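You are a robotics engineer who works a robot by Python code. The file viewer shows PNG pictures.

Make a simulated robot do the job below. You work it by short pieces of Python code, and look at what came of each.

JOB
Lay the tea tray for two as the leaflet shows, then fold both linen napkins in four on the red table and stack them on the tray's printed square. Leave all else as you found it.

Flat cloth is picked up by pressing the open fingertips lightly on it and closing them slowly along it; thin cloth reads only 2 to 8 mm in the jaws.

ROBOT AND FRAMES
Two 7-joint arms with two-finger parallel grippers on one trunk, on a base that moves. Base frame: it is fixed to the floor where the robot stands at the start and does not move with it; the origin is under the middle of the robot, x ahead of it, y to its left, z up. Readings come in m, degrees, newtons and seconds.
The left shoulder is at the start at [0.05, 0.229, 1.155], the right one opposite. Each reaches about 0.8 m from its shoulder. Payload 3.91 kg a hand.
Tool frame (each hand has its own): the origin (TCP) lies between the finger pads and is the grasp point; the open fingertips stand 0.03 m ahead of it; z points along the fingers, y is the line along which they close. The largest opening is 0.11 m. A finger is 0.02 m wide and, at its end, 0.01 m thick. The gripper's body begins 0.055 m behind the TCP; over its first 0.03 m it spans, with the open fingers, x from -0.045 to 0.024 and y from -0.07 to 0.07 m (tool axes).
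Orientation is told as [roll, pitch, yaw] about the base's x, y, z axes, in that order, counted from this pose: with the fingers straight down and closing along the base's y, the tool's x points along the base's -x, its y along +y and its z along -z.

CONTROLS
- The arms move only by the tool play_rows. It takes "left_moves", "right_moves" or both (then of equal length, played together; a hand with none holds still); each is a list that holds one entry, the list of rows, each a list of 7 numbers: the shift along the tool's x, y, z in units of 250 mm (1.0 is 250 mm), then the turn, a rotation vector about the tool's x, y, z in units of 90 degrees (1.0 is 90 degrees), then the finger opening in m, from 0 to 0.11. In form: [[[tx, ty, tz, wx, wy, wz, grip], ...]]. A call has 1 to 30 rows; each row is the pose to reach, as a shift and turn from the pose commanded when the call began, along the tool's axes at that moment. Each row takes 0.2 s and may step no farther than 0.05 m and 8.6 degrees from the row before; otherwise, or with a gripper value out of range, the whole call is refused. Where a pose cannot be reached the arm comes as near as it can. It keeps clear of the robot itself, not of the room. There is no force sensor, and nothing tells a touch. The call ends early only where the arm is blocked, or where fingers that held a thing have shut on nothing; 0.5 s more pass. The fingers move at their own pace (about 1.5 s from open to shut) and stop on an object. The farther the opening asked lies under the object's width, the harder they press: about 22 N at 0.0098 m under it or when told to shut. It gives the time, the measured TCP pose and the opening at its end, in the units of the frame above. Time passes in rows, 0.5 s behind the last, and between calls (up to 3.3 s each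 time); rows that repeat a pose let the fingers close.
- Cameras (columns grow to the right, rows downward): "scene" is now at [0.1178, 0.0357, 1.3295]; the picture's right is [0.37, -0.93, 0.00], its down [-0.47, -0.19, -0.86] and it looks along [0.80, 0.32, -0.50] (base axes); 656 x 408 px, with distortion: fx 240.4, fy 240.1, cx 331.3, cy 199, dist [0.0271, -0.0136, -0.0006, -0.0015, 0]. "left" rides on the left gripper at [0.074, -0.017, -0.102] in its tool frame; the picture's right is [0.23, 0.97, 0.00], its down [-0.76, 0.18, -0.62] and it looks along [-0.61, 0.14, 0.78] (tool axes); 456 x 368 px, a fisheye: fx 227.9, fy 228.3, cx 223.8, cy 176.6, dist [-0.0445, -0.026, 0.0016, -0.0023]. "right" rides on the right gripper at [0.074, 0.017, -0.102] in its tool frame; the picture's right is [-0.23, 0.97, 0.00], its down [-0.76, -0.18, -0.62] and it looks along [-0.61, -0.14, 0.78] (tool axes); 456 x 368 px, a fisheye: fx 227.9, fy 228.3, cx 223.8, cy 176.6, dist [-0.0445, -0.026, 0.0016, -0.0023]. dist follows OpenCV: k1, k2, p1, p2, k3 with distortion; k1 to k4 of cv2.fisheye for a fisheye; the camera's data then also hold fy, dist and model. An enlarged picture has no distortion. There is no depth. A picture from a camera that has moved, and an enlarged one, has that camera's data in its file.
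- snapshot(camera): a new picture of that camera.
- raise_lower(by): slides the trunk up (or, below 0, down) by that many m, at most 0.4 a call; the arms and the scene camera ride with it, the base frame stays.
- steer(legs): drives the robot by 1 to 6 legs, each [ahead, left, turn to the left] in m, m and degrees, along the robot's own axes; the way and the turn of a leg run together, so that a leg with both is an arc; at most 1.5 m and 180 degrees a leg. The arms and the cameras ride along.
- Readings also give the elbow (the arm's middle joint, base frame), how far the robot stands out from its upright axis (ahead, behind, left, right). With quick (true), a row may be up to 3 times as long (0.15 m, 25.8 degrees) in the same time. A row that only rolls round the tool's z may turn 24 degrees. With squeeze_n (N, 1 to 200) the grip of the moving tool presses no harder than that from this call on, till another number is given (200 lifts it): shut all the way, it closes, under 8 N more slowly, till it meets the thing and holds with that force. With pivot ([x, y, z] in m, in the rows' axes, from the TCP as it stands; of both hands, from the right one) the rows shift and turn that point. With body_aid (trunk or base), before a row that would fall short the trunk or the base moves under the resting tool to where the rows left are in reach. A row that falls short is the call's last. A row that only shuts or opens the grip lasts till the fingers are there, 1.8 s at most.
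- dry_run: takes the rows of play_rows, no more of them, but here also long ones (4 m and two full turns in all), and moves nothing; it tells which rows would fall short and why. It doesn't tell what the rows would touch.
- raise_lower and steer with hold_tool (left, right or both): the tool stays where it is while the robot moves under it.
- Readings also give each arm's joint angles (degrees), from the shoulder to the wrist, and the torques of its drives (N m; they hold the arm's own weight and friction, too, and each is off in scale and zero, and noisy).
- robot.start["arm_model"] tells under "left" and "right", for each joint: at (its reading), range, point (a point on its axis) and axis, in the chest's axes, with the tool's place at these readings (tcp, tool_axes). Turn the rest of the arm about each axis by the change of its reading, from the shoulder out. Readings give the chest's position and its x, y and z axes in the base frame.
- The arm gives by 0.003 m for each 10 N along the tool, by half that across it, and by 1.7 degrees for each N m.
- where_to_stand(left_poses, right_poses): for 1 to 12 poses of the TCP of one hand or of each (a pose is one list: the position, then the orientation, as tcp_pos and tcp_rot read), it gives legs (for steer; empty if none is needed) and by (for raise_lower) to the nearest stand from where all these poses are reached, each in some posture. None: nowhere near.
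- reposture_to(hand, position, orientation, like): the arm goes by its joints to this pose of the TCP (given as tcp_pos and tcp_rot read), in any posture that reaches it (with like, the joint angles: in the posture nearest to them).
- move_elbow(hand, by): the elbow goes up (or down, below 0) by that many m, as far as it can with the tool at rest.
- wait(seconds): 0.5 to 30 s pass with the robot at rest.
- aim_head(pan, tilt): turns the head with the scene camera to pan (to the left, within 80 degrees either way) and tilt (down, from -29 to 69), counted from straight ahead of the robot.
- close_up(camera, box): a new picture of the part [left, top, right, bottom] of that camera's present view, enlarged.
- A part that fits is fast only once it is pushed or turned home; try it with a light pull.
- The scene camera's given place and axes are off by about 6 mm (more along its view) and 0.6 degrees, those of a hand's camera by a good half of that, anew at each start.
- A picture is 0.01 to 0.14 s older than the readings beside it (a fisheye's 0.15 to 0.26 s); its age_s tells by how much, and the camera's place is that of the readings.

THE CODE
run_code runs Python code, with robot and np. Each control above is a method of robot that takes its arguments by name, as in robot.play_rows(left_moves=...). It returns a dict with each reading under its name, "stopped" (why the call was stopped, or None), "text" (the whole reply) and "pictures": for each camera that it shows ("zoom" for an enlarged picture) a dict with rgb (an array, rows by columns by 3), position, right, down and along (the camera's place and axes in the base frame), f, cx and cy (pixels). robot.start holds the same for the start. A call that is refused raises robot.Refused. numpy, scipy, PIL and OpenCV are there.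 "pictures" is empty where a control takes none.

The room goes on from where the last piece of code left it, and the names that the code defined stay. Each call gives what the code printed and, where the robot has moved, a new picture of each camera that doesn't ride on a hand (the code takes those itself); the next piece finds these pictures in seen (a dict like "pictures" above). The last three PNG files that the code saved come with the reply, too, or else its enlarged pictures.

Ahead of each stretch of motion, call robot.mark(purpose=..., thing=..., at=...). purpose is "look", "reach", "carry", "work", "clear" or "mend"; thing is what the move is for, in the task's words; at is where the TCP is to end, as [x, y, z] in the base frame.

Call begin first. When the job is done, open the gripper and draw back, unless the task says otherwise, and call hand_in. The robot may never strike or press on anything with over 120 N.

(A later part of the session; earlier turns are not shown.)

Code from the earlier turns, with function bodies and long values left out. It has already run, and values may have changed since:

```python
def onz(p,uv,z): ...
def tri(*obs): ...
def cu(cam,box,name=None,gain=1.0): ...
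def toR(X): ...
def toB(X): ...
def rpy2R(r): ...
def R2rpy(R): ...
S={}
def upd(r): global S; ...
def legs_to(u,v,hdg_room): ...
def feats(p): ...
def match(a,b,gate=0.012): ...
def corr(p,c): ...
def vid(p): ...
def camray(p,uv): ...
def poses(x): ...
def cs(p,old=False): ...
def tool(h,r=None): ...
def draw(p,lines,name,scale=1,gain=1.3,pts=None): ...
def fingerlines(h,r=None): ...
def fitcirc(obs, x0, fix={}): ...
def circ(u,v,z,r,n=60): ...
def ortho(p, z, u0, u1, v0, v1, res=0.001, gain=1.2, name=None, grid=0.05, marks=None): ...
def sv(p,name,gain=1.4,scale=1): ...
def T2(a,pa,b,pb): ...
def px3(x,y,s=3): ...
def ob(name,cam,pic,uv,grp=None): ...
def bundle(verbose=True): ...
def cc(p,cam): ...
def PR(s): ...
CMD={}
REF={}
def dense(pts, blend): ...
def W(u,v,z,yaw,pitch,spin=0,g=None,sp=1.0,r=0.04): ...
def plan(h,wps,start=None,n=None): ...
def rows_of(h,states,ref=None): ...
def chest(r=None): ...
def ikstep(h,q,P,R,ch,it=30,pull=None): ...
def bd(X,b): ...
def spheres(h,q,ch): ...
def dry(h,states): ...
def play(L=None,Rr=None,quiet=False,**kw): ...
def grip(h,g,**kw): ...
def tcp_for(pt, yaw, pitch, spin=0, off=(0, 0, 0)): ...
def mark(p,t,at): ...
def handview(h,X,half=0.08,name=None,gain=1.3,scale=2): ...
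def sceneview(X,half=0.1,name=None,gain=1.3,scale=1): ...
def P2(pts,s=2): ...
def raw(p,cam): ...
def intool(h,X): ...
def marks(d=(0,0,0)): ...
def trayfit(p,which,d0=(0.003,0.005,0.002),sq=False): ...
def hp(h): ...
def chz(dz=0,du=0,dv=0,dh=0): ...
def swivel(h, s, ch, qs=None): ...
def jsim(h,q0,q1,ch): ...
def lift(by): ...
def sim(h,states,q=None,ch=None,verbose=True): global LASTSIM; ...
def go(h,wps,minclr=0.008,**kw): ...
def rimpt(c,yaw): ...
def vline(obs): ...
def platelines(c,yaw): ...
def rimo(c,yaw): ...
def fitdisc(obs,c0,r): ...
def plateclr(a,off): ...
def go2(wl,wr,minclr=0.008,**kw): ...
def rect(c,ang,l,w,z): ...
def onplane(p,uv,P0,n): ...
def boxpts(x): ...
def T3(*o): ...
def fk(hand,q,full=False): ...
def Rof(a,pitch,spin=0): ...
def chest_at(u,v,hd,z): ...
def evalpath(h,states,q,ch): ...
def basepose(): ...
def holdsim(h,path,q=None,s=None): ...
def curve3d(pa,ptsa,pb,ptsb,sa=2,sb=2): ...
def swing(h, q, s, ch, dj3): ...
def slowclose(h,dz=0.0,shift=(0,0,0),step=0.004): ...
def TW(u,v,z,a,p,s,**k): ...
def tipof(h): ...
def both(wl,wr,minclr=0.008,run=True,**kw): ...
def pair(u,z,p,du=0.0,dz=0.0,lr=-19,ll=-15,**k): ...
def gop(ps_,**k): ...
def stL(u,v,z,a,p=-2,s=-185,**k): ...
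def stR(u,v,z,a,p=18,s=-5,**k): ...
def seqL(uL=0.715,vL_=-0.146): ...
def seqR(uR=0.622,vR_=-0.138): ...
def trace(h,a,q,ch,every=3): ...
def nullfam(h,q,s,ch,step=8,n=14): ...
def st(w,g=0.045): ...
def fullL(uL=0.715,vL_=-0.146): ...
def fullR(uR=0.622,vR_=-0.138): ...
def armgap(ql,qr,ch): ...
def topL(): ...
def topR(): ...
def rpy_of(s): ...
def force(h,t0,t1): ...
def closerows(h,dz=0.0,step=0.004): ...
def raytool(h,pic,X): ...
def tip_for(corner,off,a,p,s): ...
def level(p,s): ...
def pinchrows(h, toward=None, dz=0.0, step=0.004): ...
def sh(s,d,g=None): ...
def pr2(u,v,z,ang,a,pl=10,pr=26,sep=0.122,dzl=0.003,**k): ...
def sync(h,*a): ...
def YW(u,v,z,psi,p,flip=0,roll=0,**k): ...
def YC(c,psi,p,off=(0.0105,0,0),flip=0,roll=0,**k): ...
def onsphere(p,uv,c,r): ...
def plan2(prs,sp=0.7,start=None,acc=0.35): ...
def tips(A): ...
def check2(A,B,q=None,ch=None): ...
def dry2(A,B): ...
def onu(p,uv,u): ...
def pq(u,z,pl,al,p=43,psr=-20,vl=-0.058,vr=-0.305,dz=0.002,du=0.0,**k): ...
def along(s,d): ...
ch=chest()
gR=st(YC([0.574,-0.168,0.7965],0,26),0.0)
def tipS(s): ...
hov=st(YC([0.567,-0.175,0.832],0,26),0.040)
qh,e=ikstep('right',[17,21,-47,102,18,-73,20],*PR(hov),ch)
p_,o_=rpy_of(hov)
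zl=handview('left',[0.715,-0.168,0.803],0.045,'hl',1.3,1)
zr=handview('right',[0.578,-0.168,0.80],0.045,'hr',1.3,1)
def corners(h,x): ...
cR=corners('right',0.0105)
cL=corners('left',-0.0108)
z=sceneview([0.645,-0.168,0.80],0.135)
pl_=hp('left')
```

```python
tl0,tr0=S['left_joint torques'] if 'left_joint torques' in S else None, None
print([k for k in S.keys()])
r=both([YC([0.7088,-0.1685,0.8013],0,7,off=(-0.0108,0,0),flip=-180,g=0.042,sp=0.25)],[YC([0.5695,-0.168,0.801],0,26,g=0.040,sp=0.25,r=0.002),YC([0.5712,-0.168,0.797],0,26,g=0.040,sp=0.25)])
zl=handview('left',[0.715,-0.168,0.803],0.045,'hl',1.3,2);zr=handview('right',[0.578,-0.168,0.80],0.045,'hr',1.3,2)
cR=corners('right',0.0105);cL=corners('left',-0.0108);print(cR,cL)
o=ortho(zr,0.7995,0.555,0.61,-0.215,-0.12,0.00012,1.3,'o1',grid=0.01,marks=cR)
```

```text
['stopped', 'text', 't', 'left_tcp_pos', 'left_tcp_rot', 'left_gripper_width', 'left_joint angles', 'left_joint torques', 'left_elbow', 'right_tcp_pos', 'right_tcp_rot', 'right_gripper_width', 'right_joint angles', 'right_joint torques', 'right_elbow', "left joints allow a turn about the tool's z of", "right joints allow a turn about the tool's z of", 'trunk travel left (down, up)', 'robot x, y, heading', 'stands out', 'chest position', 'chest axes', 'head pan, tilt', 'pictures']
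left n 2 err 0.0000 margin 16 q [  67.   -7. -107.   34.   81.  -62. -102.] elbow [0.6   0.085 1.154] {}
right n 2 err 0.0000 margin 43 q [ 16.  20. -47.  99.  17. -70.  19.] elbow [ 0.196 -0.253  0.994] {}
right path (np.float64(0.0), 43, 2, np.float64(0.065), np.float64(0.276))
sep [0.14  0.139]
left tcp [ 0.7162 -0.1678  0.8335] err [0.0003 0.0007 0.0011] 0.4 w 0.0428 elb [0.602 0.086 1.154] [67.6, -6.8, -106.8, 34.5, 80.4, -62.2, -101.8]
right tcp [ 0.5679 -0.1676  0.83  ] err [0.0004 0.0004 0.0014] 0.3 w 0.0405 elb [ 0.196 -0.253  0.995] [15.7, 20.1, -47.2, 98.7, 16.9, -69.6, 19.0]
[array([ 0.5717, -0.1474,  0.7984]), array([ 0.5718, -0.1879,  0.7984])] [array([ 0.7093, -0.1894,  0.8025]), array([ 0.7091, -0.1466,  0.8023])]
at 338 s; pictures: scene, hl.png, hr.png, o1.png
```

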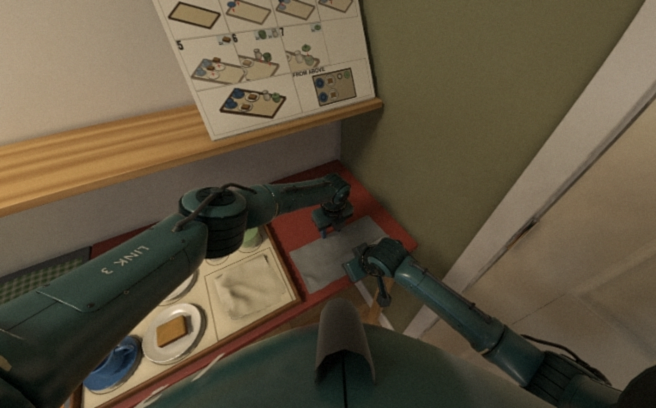

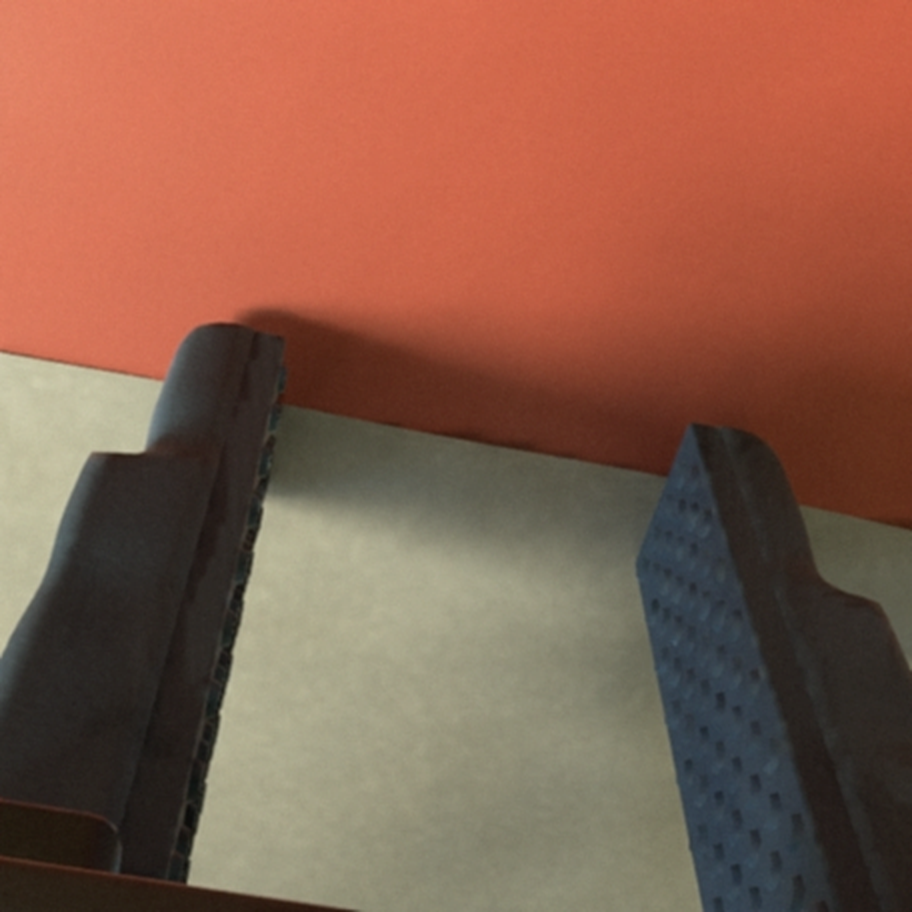

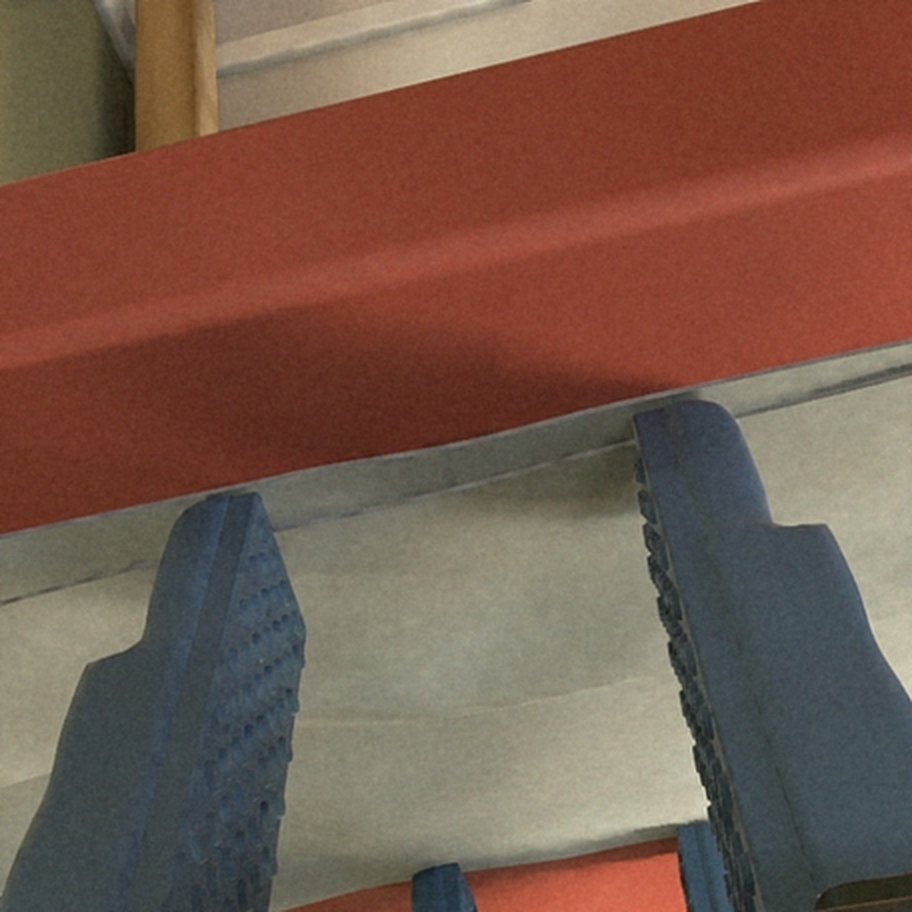

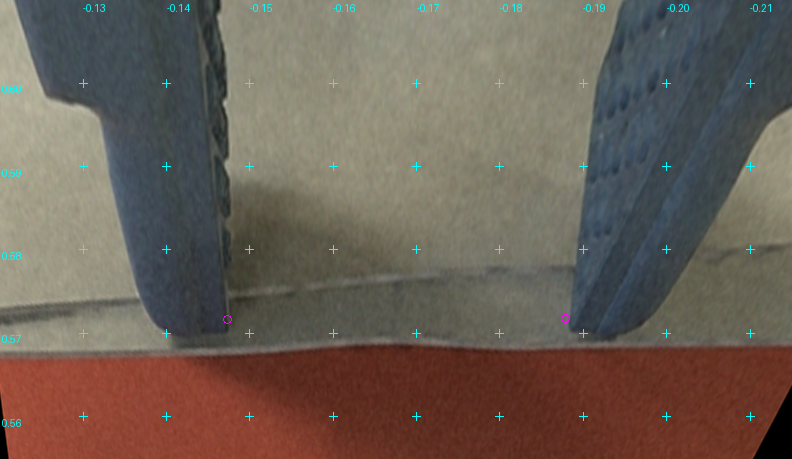

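```python
mark('work','grey linen napkin',CMD['right'])
RL=pinchrows('left',None,-0.0003);RR=pinchrows('right',None,-0.0005)
print([round(x[6],4) for x in RL],[round(x[6],4) for x in RR])
r=play(L=RL[:5],Rr=RR[:5])
zl=handview('left',[0.715,-0.168,0.803],0.045,'hl',1.3,2);zr=handview('right',[0.578,-0.168,0.80],0.045,'hr',1.3,2)
z=sceneview([0.645,-0.168,0.80],0.1,'s1',1.3,2)
```

```text
[np.float64(0.038), np.float64(0.034), np.float64(0.03), np.float64(0.026), np.float64(0.022), np.float64(0.018), np.float64(0.0128), np.float64(0.0)] [np.float64(0.036), np.float64(0.032), np.float64(0.028), np.float64(0.024), np.float64(0.02), np.float64(0.016), np.float64(0.0128), np.float64(0.0)]
left tcp [ 0.7159 -0.1677  0.8335] err [0.     0.0008 0.0014] 0.2 w 0.0215 elb [0.602 0.087 1.154] [67.6, -6.7, -106.8, 34.8, 80.3, -62.2, -101.6]
right tcp [ 0.5686 -0.1677  0.8299] err [0.0012 0.0003 0.0018] 0.4 w 0.0203 elb [ 0.197 -0.253  0.995] [15.8, 20.1, -47.2, 98.6, 17.2, -69.5, 18.9]
at 340 s; pictures: scene, hl.png, hr.png, s1.png
```

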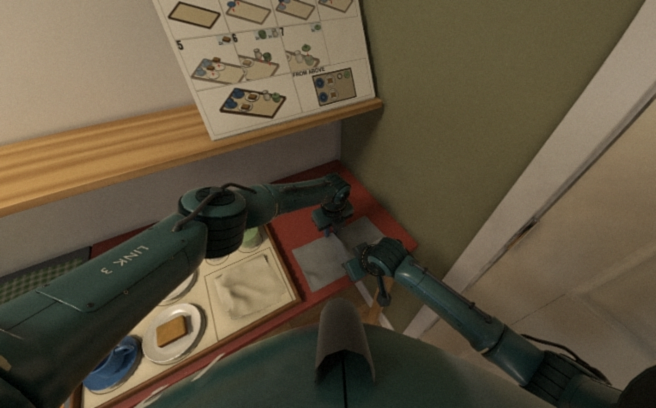

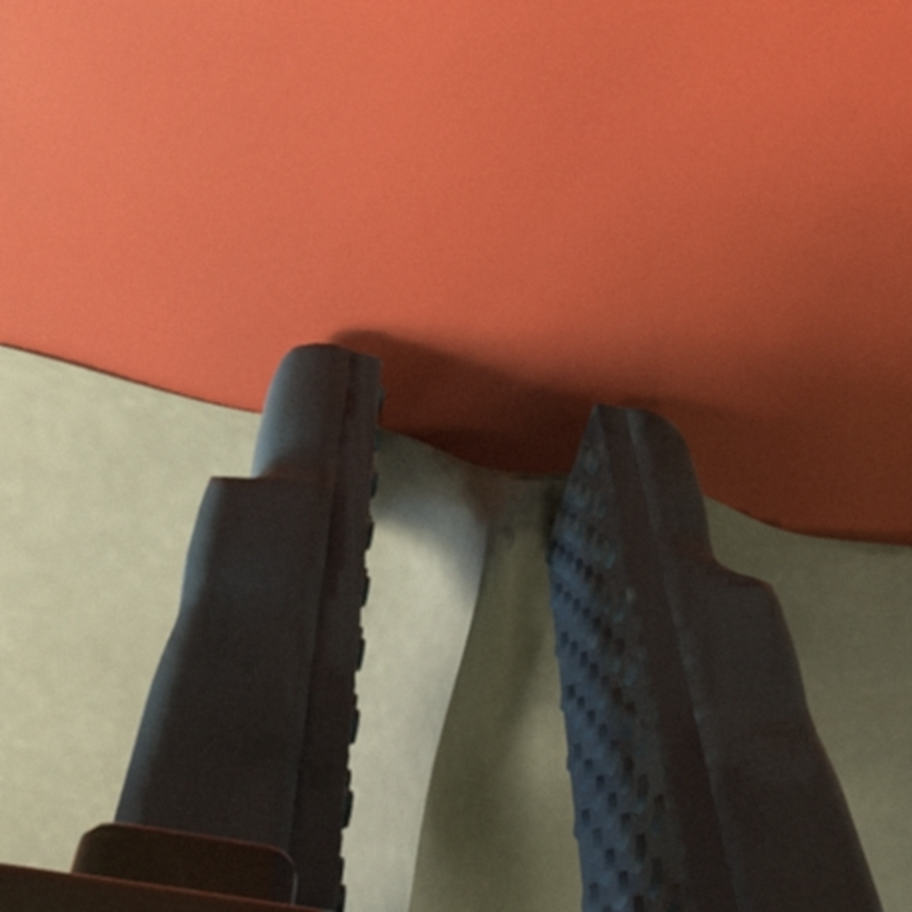

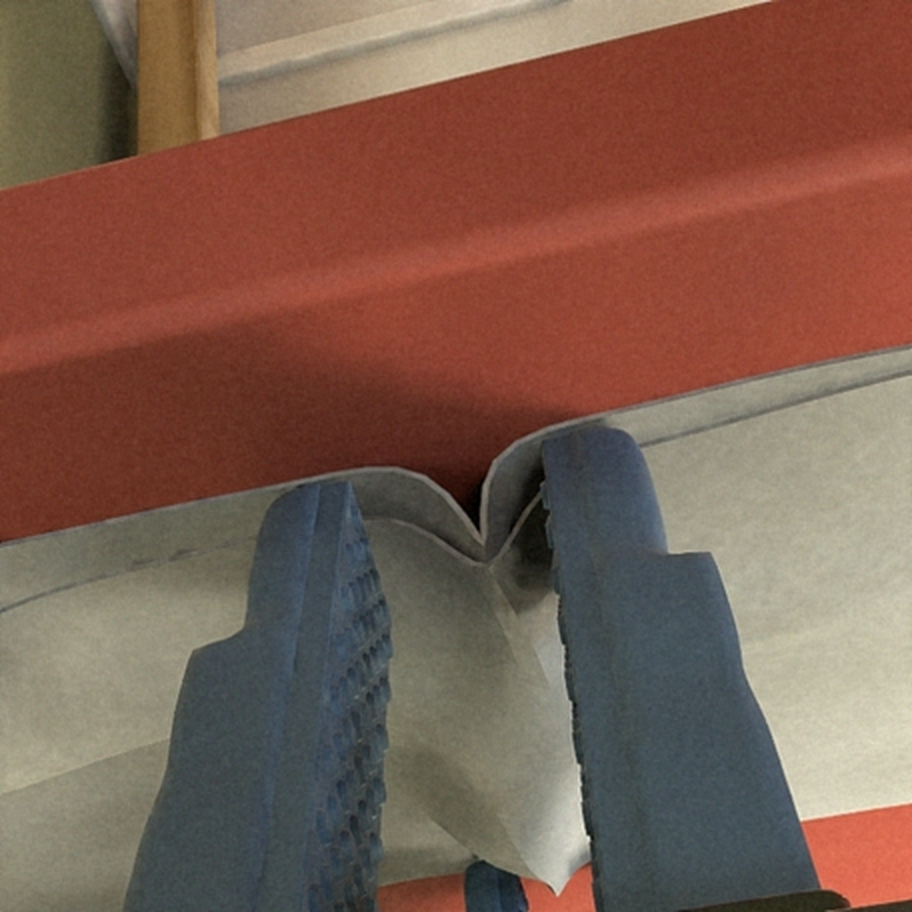

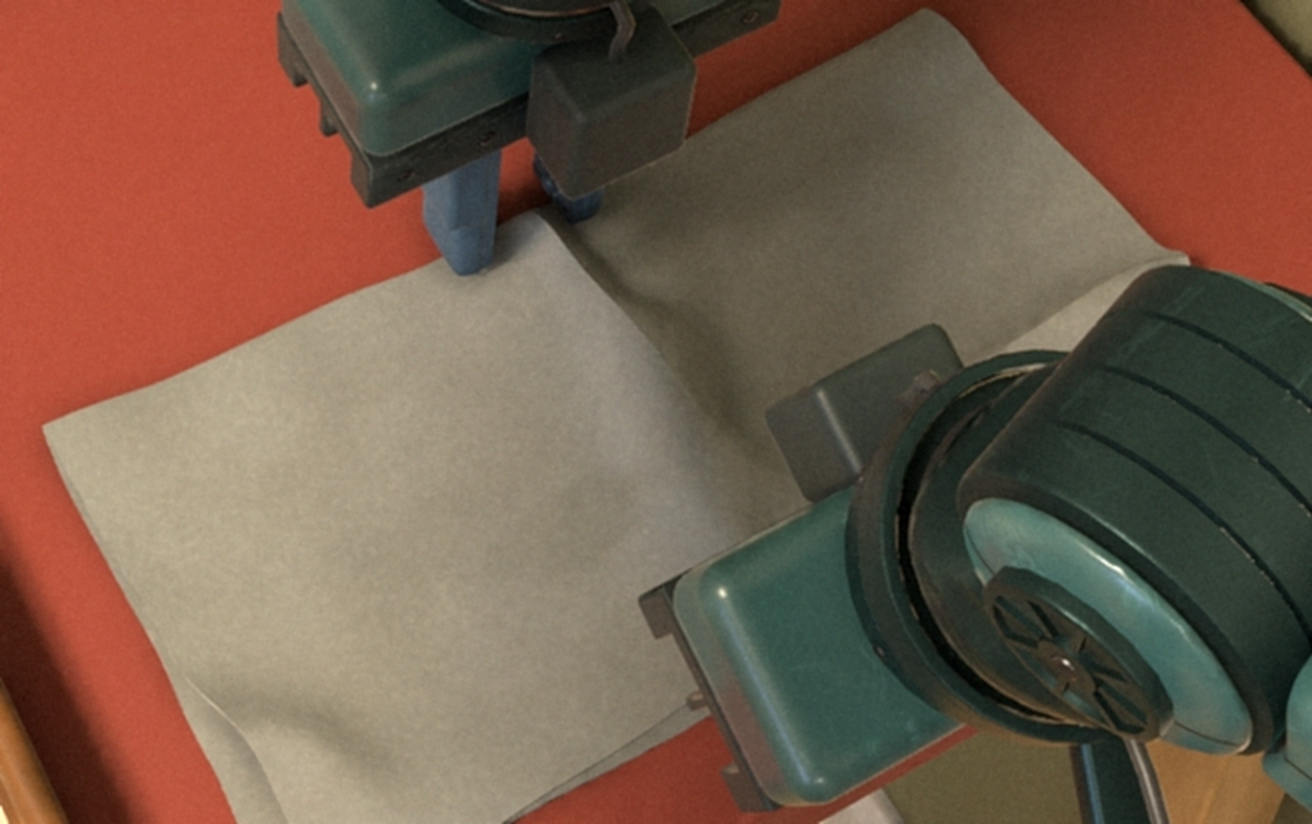

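```python
r=play(L=RL[5:],Rr=RR[5:])
zl=handview('left',[0.715,-0.168,0.803],0.045,'hl',1.3,2);zr=handview('right',[0.578,-0.168,0.80],0.045,'hr',1.3,2)
z=sceneview([0.645,-0.168,0.80],0.1,'s1',1.3,2)
```

```text
left tcp [ 0.7161 -0.168   0.8336] err [0.0002 0.0005 0.0013] 0.4 w 0.0075 elb [0.602 0.086 1.154] [67.5, -6.9, -106.7, 34.5, 80.2, -62.3, -101.7]
right tcp [ 0.5683 -0.1673  0.8299] err [0.0008 0.0007 0.0016] 0.4 w 0.004 elb [ 0.196 -0.253  0.995] [15.7, 20.1, -47.2, 98.7, 17.0, -69.5, 18.9]
at 351 s; pictures: scene, hl.png, hr.png, s1.png
```

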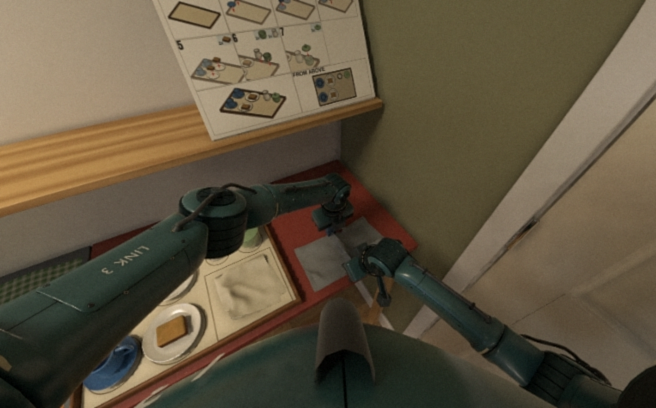

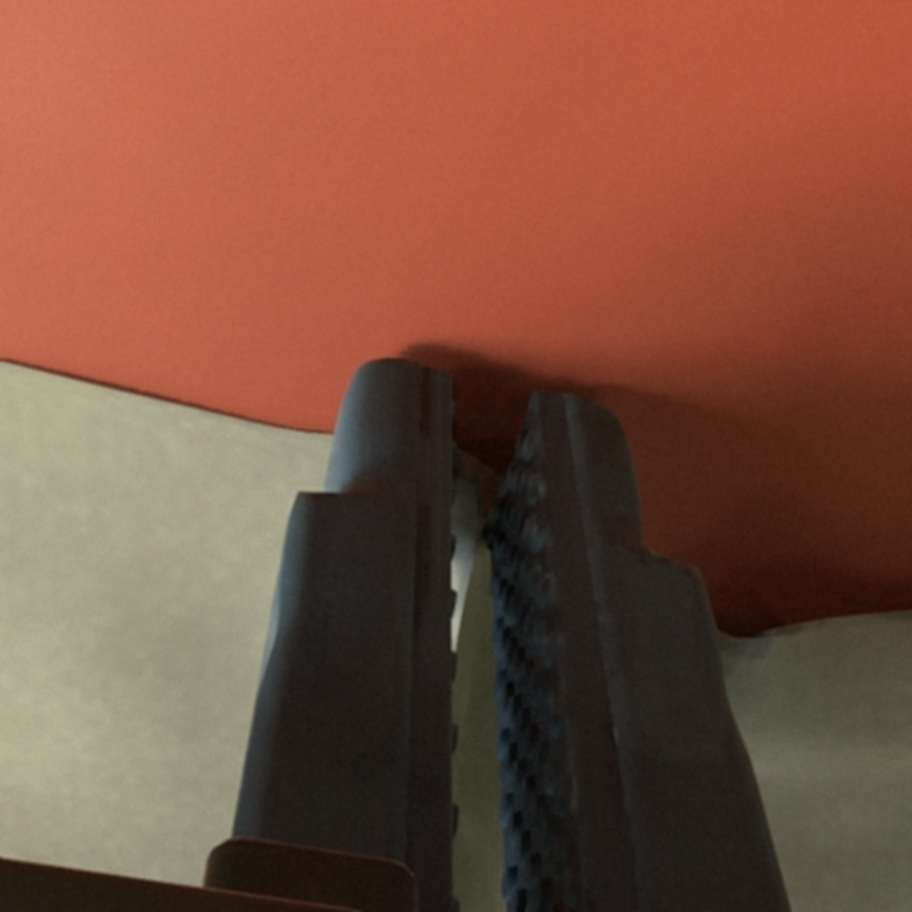

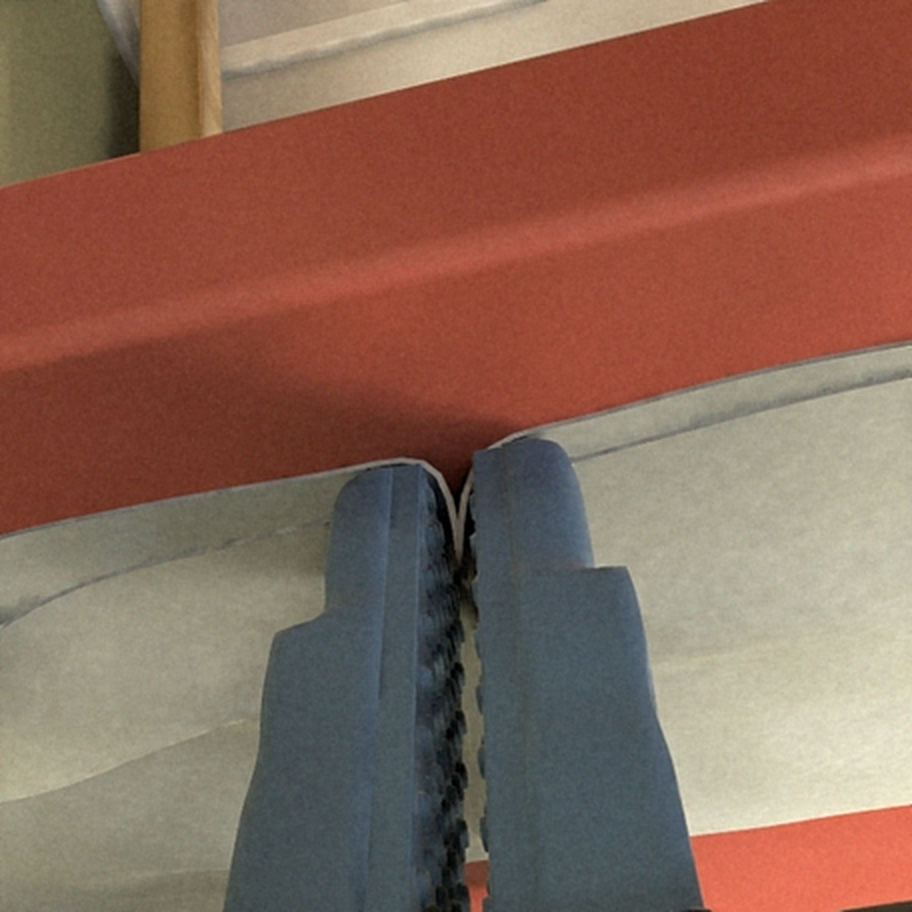

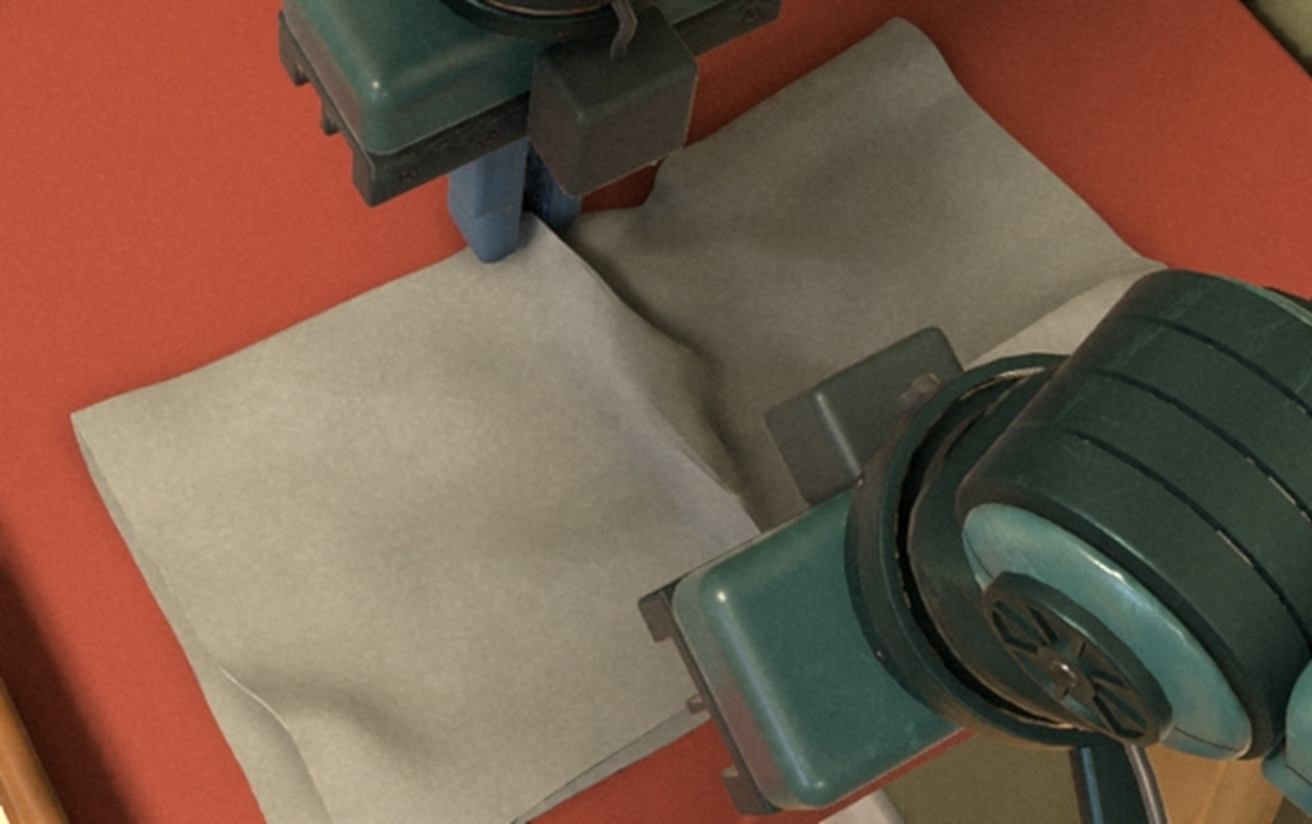

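```python
tl=tipS(CMD['left']);tr=tipS(CMD['right']);print(tl,tr)
def pr3(u,v,z,a,pl,pr,sep=0.138,sl=-180,sr=0,dz=0.002,ang=0,**k):
    d=np.array([np.cos(np.radians(ang)),np.sin(np.radians(ang))])*sep/2
    return stL(u+d[0],v+d[1],z+dz,a,pl,sl+ang,**k),stR(u-d[0],v-d[1],z,a,pr,sr+ang,**k)
mark('work','grey linen napkin',[0.65,-0.168,0.84])
r=gop([pr3(0.650,-0.168,0.836,0,7,26,sp=0.3)])
zl=handview('left',[0.715,-0.168,0.833],0.055,'hl',1.3,2);zr=handview('right',[0.578,-0.168,0.825],0.055,'hr',1.3,2)
z=sceneview([0.645,-0.168,0.81],0.1,'s1',1.3,2)
```

```text
[ 0.7195 -0.1685  0.8025] [ 0.5806 -0.168   0.8013]
left n 3 err 0.0000 margin 17 q [  72.   -3. -106.   44.   80.  -66.  -98.] elbow [0.622 0.099 1.176] {}
right n 3 err 0.0000 margin 39 q [ 17.  21. -46. 104.  18. -76.  20.] elbow [ 0.2   -0.259  0.998] {}
right path (np.float64(0.0), 39, 6, np.float64(0.06), np.float64(0.278))
sep [0.139 0.138 0.138]
left tcp [ 0.7152 -0.1675  0.8678] err [-0.0001  0.0005  0.    ] 0.4 w 0.002 elb [0.624 0.101 1.175] [71.9, -2.5, -105.7, 44.9, 79.4, -65.7, -96.7]
right tcp [ 0.5681 -0.168   0.862 ] err [ 0.0002 -0.     -0.001 ] 0.3 w 0.004 elb [ 0.2   -0.259  0.998] [17.0, 20.6, -46.2, 103.9, 18.4, -75.5, 19.5]
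at 352 s; pictures: scene, hl.png, hr.png, s1.png
```

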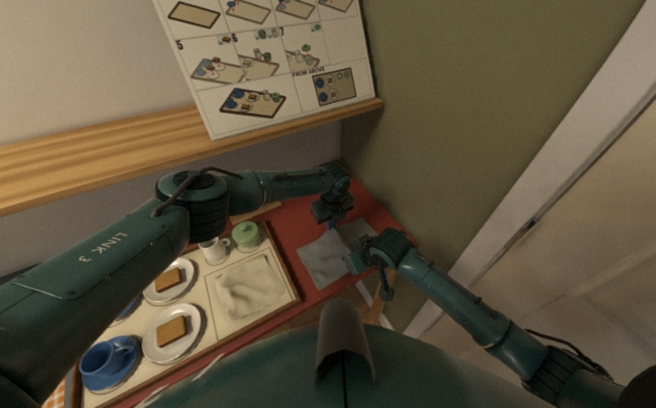

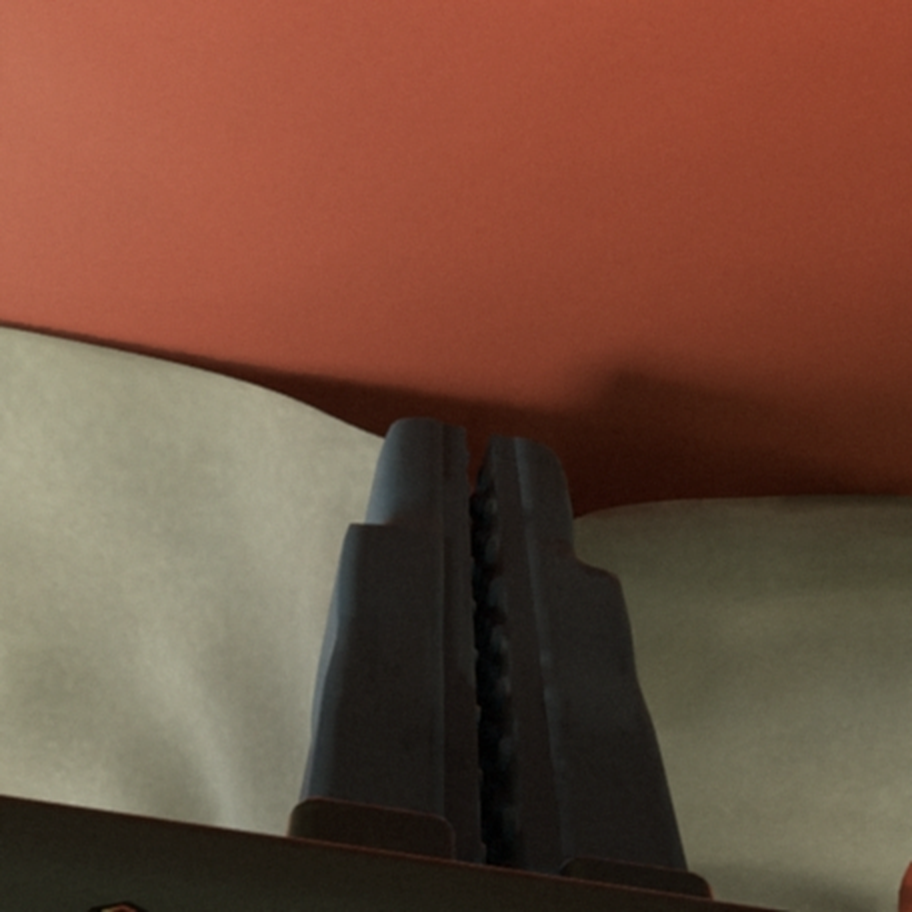

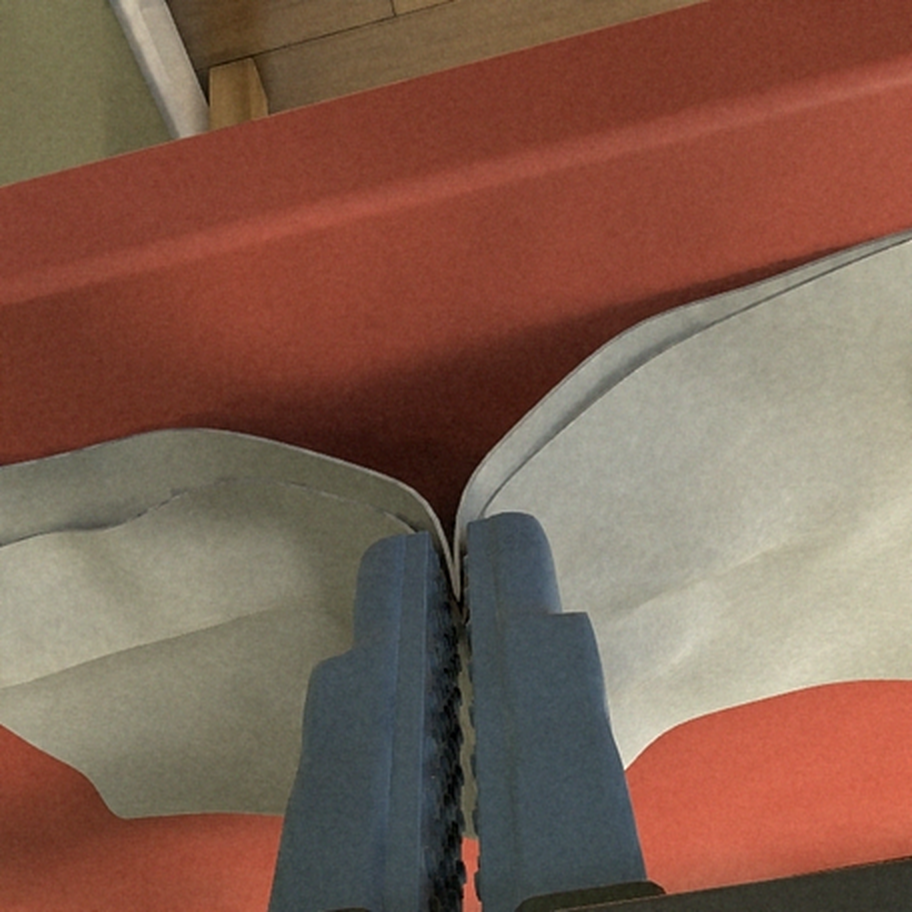

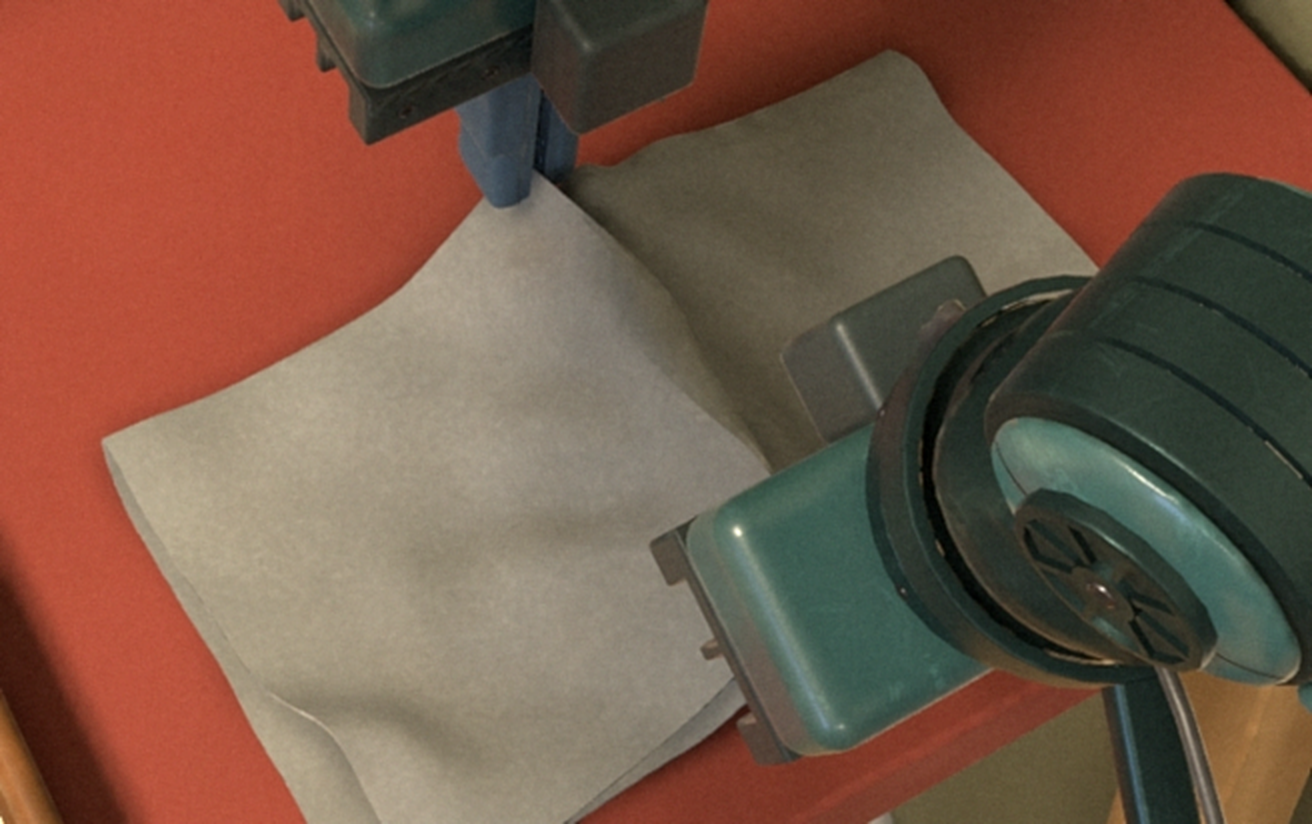

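```python
mark('work','grey linen napkin',[0.637,-0.2,0.975])
up_=[pr3(0.645,-0.185,0.892,0,10,26,sp=0.5,r=0.03),pr3(0.638,-0.20,0.943,0,13,26,sp=0.5)]
gop(up_,run=False)
r=gop(up_)
zl=handview('left',[0.69,-0.2,0.90],0.1,'hl',1.3,1);zr=handview('right',[0.59,-0.2,0.88],0.1,'hr',1.3,1)
z=sceneview([0.645,-0.19,0.87],0.12,'s1',1.3,2)
```

```text
left n 6 err 0.0000 margin 20 q [  84.   -3. -104.   56.   79.  -75.  -87.] elbow [0.633 0.09  1.237] {('cam', 'shelf'): (0.022, 4)}
right n 6 err 0.0000 margin 22 q [ 23.  25. -39. 118.  28. -93.  20.] elbow [ 0.214 -0.293  1.019] {}
right path (np.float64(0.0), 22, 6, np.float64(0.026), np.float64(0.284))
sep [0.138 0.138 0.138 0.138 0.138 0.138]
left n 6 err 0.0000 margin 20 q [  84.   -3. -104.   56.   79.  -75.  -87.] elbow [0.633 0.09  1.237] {('cam', 'shelf'): (0.022, 4)}
right n 6 err 0.0000 margin 22 q [ 23.  25. -39. 118.  28. -93.  20.] elbow [ 0.214 -0.293  1.019] {}
right path (np.float64(0.0), 22, 6, np.float64(0.026), np.float64(0.284))
sep [0.138 0.138 0.138 0.138 0.138 0.138]
left tcp [ 0.7008 -0.1995  0.9743] err [0.0005 0.0005 0.0001] 0.3 w 0.002 elb [0.633 0.088 1.242] [84.8, -3.7, -106.5, 55.9, 81.1, -74.2, -87.1]
right tcp [ 0.5562 -0.2009  0.9696] err [ 0.0003 -0.0009 -0.0004] 0.2 w 0.004 elb [ 0.213 -0.293  1.019] [23.5, 24.9, -38.7, 118.0, 28.7, -92.5, 19.5]
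at 355 s; pictures: scene, hl.png, hr.png, s1.png
```

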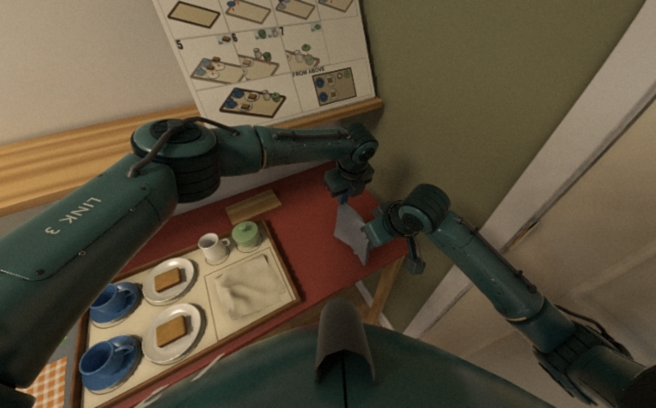

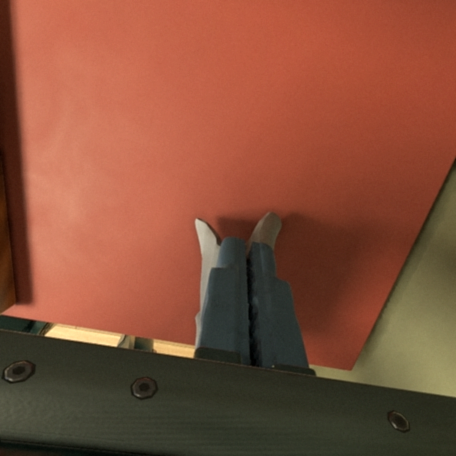

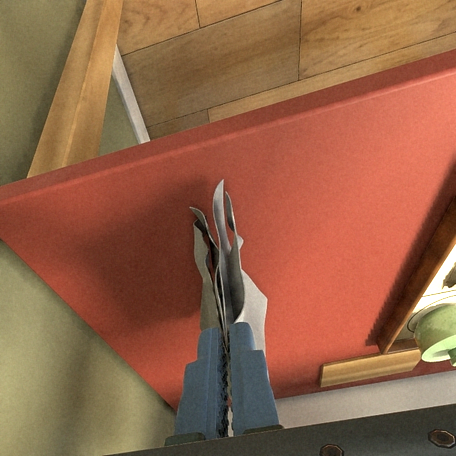

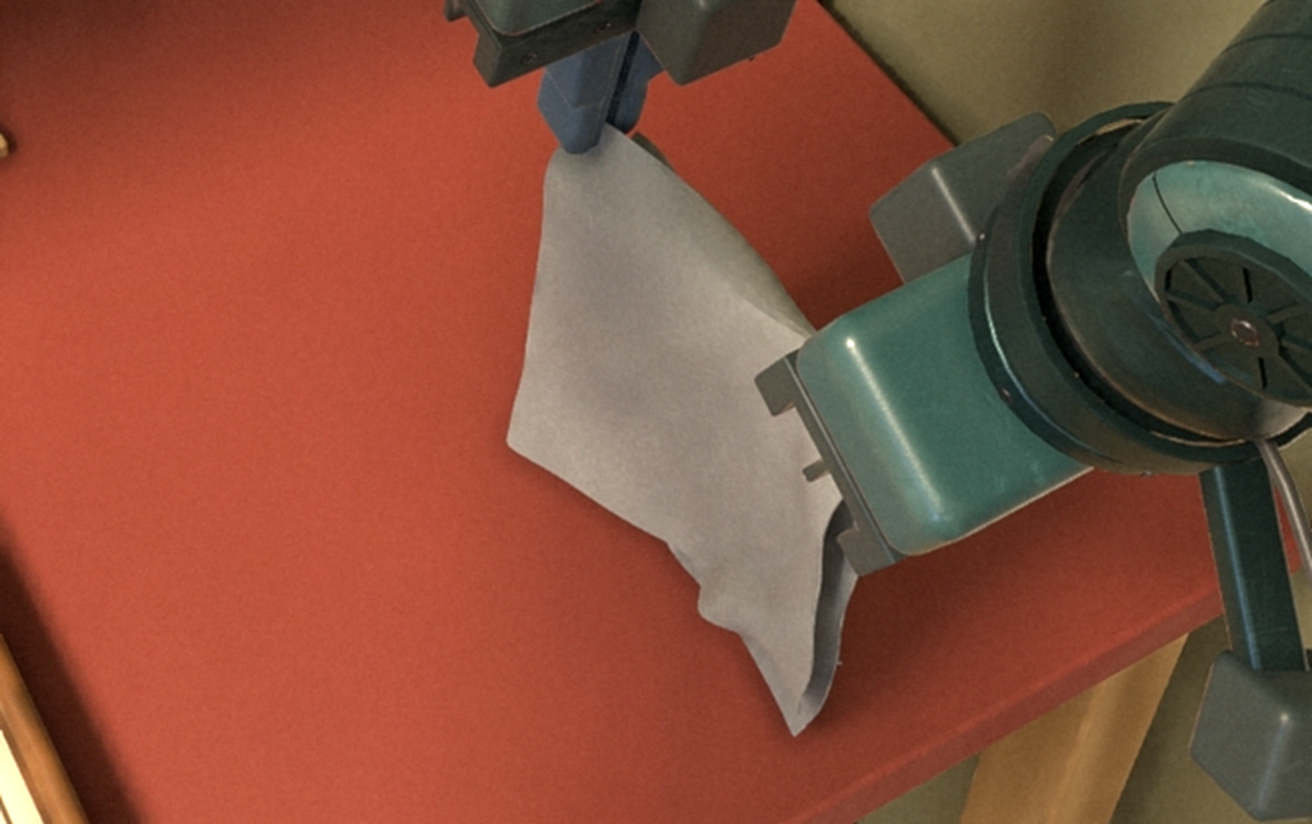

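```python
zr=handview('right',[0.59,-0.2,0.83],0.07,'hr',1.3,2);zl=handview('left',[0.69,-0.2,0.82],0.07,'hl',1.3,2)
for nm,uv in (('farL',(508,444)),('nearL',(796,736)),('mid',(700,606))):
    print(nm,[toR(onz(z,px3(*uv,2),zz)).round(3) for zz in (0.80,0.81,0.82,0.83)])
```

```text
farL [array([ 0.702, -0.171,  0.8  ]), array([ 0.696, -0.168,  0.81 ]), array([ 0.69 , -0.164,  0.82 ]), array([ 0.684, -0.161,  0.83 ])]
nearL [array([ 0.571, -0.193,  0.8  ]), array([ 0.567, -0.189,  0.81 ]), array([ 0.563, -0.185,  0.82 ]), array([ 0.559, -0.181,  0.83 ])]
mid [array([ 0.621, -0.192,  0.8  ]), array([ 0.616, -0.188,  0.81 ]), array([ 0.612, -0.185,  0.82 ]), array([ 0.607, -0.181,  0.83 ])]
at 356 s; pictures: hr.png, hl.png
```

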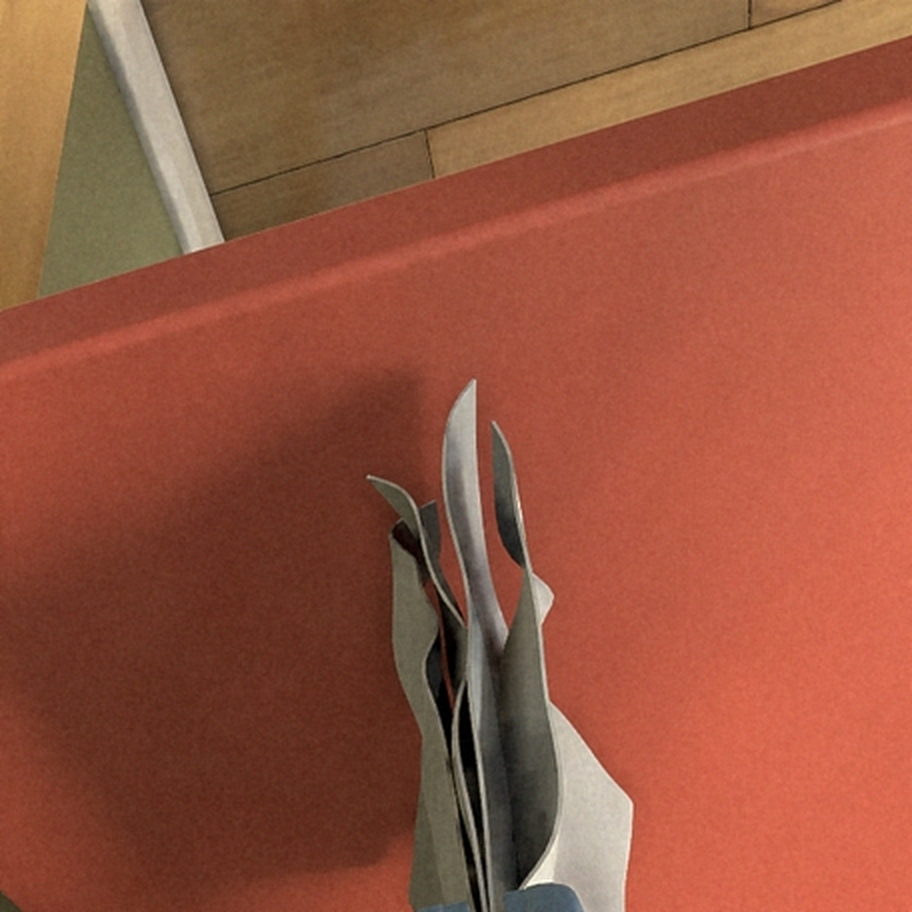

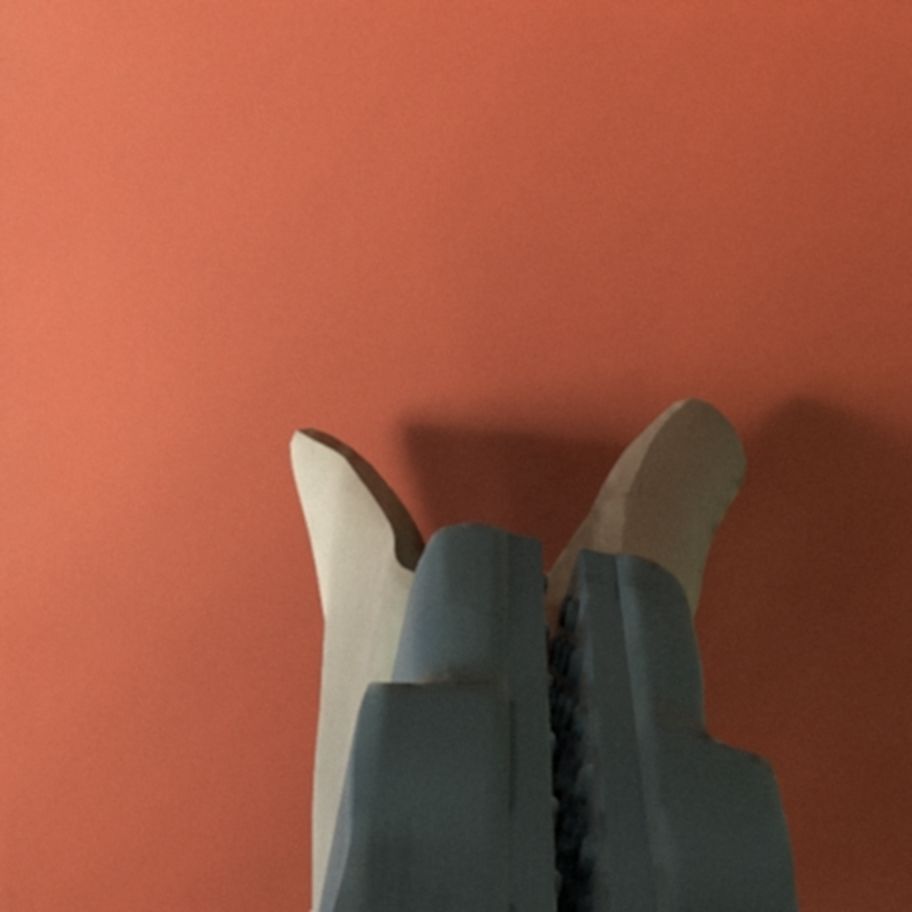

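```python
print('farL',T3((z,(508,444),2),(zl,(298,432),2)),T3((z,(508,444),2),(zr,(633,802),2)),T3((zl,(298,432),2),(zr,(633,802),2)))
print('nearL outer',T3((z,(796,736),2),(zr,(493,422),2)))
print('mid',T3((z,(700,606),2),(zr,(553,598),2)))
for nm,p,uv in (('farR',zl,(700,400)),('inner L',zr,(474,380)),('inner R',zr,(368,477)),('outer R',zr,(392,538))):
    print(nm,[toR(onz(p,px3(*uv,2),zz)).round(3) for zz in (0.80,0.81,0.82,0.83)])
```

```text
farL (array([ 0.6951, -0.1685,  0.8102]), 0.0012) (array([ 0.6958, -0.1672,  0.8083]), 0.001) (array([ 0.6942, -0.1681,  0.8087]), 0.0014)
nearL outer (array([ 0.5662, -0.1875,  0.8172]), 0.0023)
mid (array([ 0.6096, -0.1829,  0.8208]), 0.0017)
farR [array([ 0.713, -0.238,  0.8  ]), array([ 0.714, -0.236,  0.81 ]), array([ 0.716, -0.234,  0.82 ]), array([ 0.717, -0.232,  0.83 ])]
inner L [array([ 0.57 , -0.191,  0.8  ]), array([ 0.564, -0.191,  0.81 ]), array([ 0.559, -0.191,  0.82 ]), array([ 0.553, -0.19 ,  0.83 ])]
inner R [array([ 0.583, -0.218,  0.8  ]), array([ 0.577, -0.216,  0.81 ]), array([ 0.571, -0.215,  0.82 ]), array([ 0.565, -0.214,  0.83 ])]
outer R [array([ 0.598, -0.216,  0.8  ]), array([ 0.591, -0.215,  0.81 ]), array([ 0.585, -0.214,  0.82 ]), array([ 0.578, -0.213,  0.83 ])]
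at 356 s; pictures: none, as the robot has not moved
```

```python
lay=[pr3(0.640,-0.193,0.930,-2,13,26),pr3(0.642,-0.172,0.921,-5,12,26),pr3(0.645,-0.133,0.907,-9,11,26),pr3(0.648,-0.09,0.876,-14,10,26),pr3(0.650,-0.056,0.84,-19,9,26),pr3(0.650,-0.035,0.817,-22,8,26)]
A,B=plan2(lay,sp=0.4);ql,qr,ok=check2(A,B);print(evalpath('right',B,S['right_joint angles'],chest())[:5])
assert ok and dry2(A,B)
mark('work','grey linen napkin',A[-1])
r=play(L=A,Rr=B)
z=sceneview([0.65,-0.08,0.81],0.12,'s1',1.3,2)
zl=handview('left',[0.69,-0.08,0.81],0.1,'hl',1.3,1);zr=handview('right',[0.6,-0.08,0.81],0.1,'hr',1.3,1)
```

```text
left n 13 err 0.0000 margin 21 q [  72.   36. -113.   91.   58.  -36.  -79.] elbow [0.683 0.297 1.188] {('cam', 'shelf'): (0.023, 0)}
right n 13 err 0.0000 margin 19 q [ 19.  -2. -71.  89. -17. -93.  45.] elbow [ 0.267 -0.151  0.984] {}
gap (0.064, 'housing', 'body') sep [0.138 0.138 0.138 0.138 0.138 0.138 0.138 0.138 0.138 0.138 0.138 0.138
 0.138] True
(np.float64(0.0), 19, 6, np.float64(0.031), np.float64(0.161))
every row is in reach
left tcp [ 0.7155 -0.0226  0.8461] err [ 0.0003  0.0012 -0.0004] 0.2 w 0.002 elb [0.681 0.3   1.186] [71.3, 36.4, -112.3, 90.9, 57.5, -36.7, -79.3]
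right tcp [ 0.5688 -0.0237  0.8422] err [0.     0.0001 0.0002] 0.4 w 0.004 elb [ 0.266 -0.152  0.985] [18.6, -1.9, -71.0, 88.8, -16.3, -92.5, 45.0]
at 359 s; pictures: scene, s1.png, hl.png, hr.png
```

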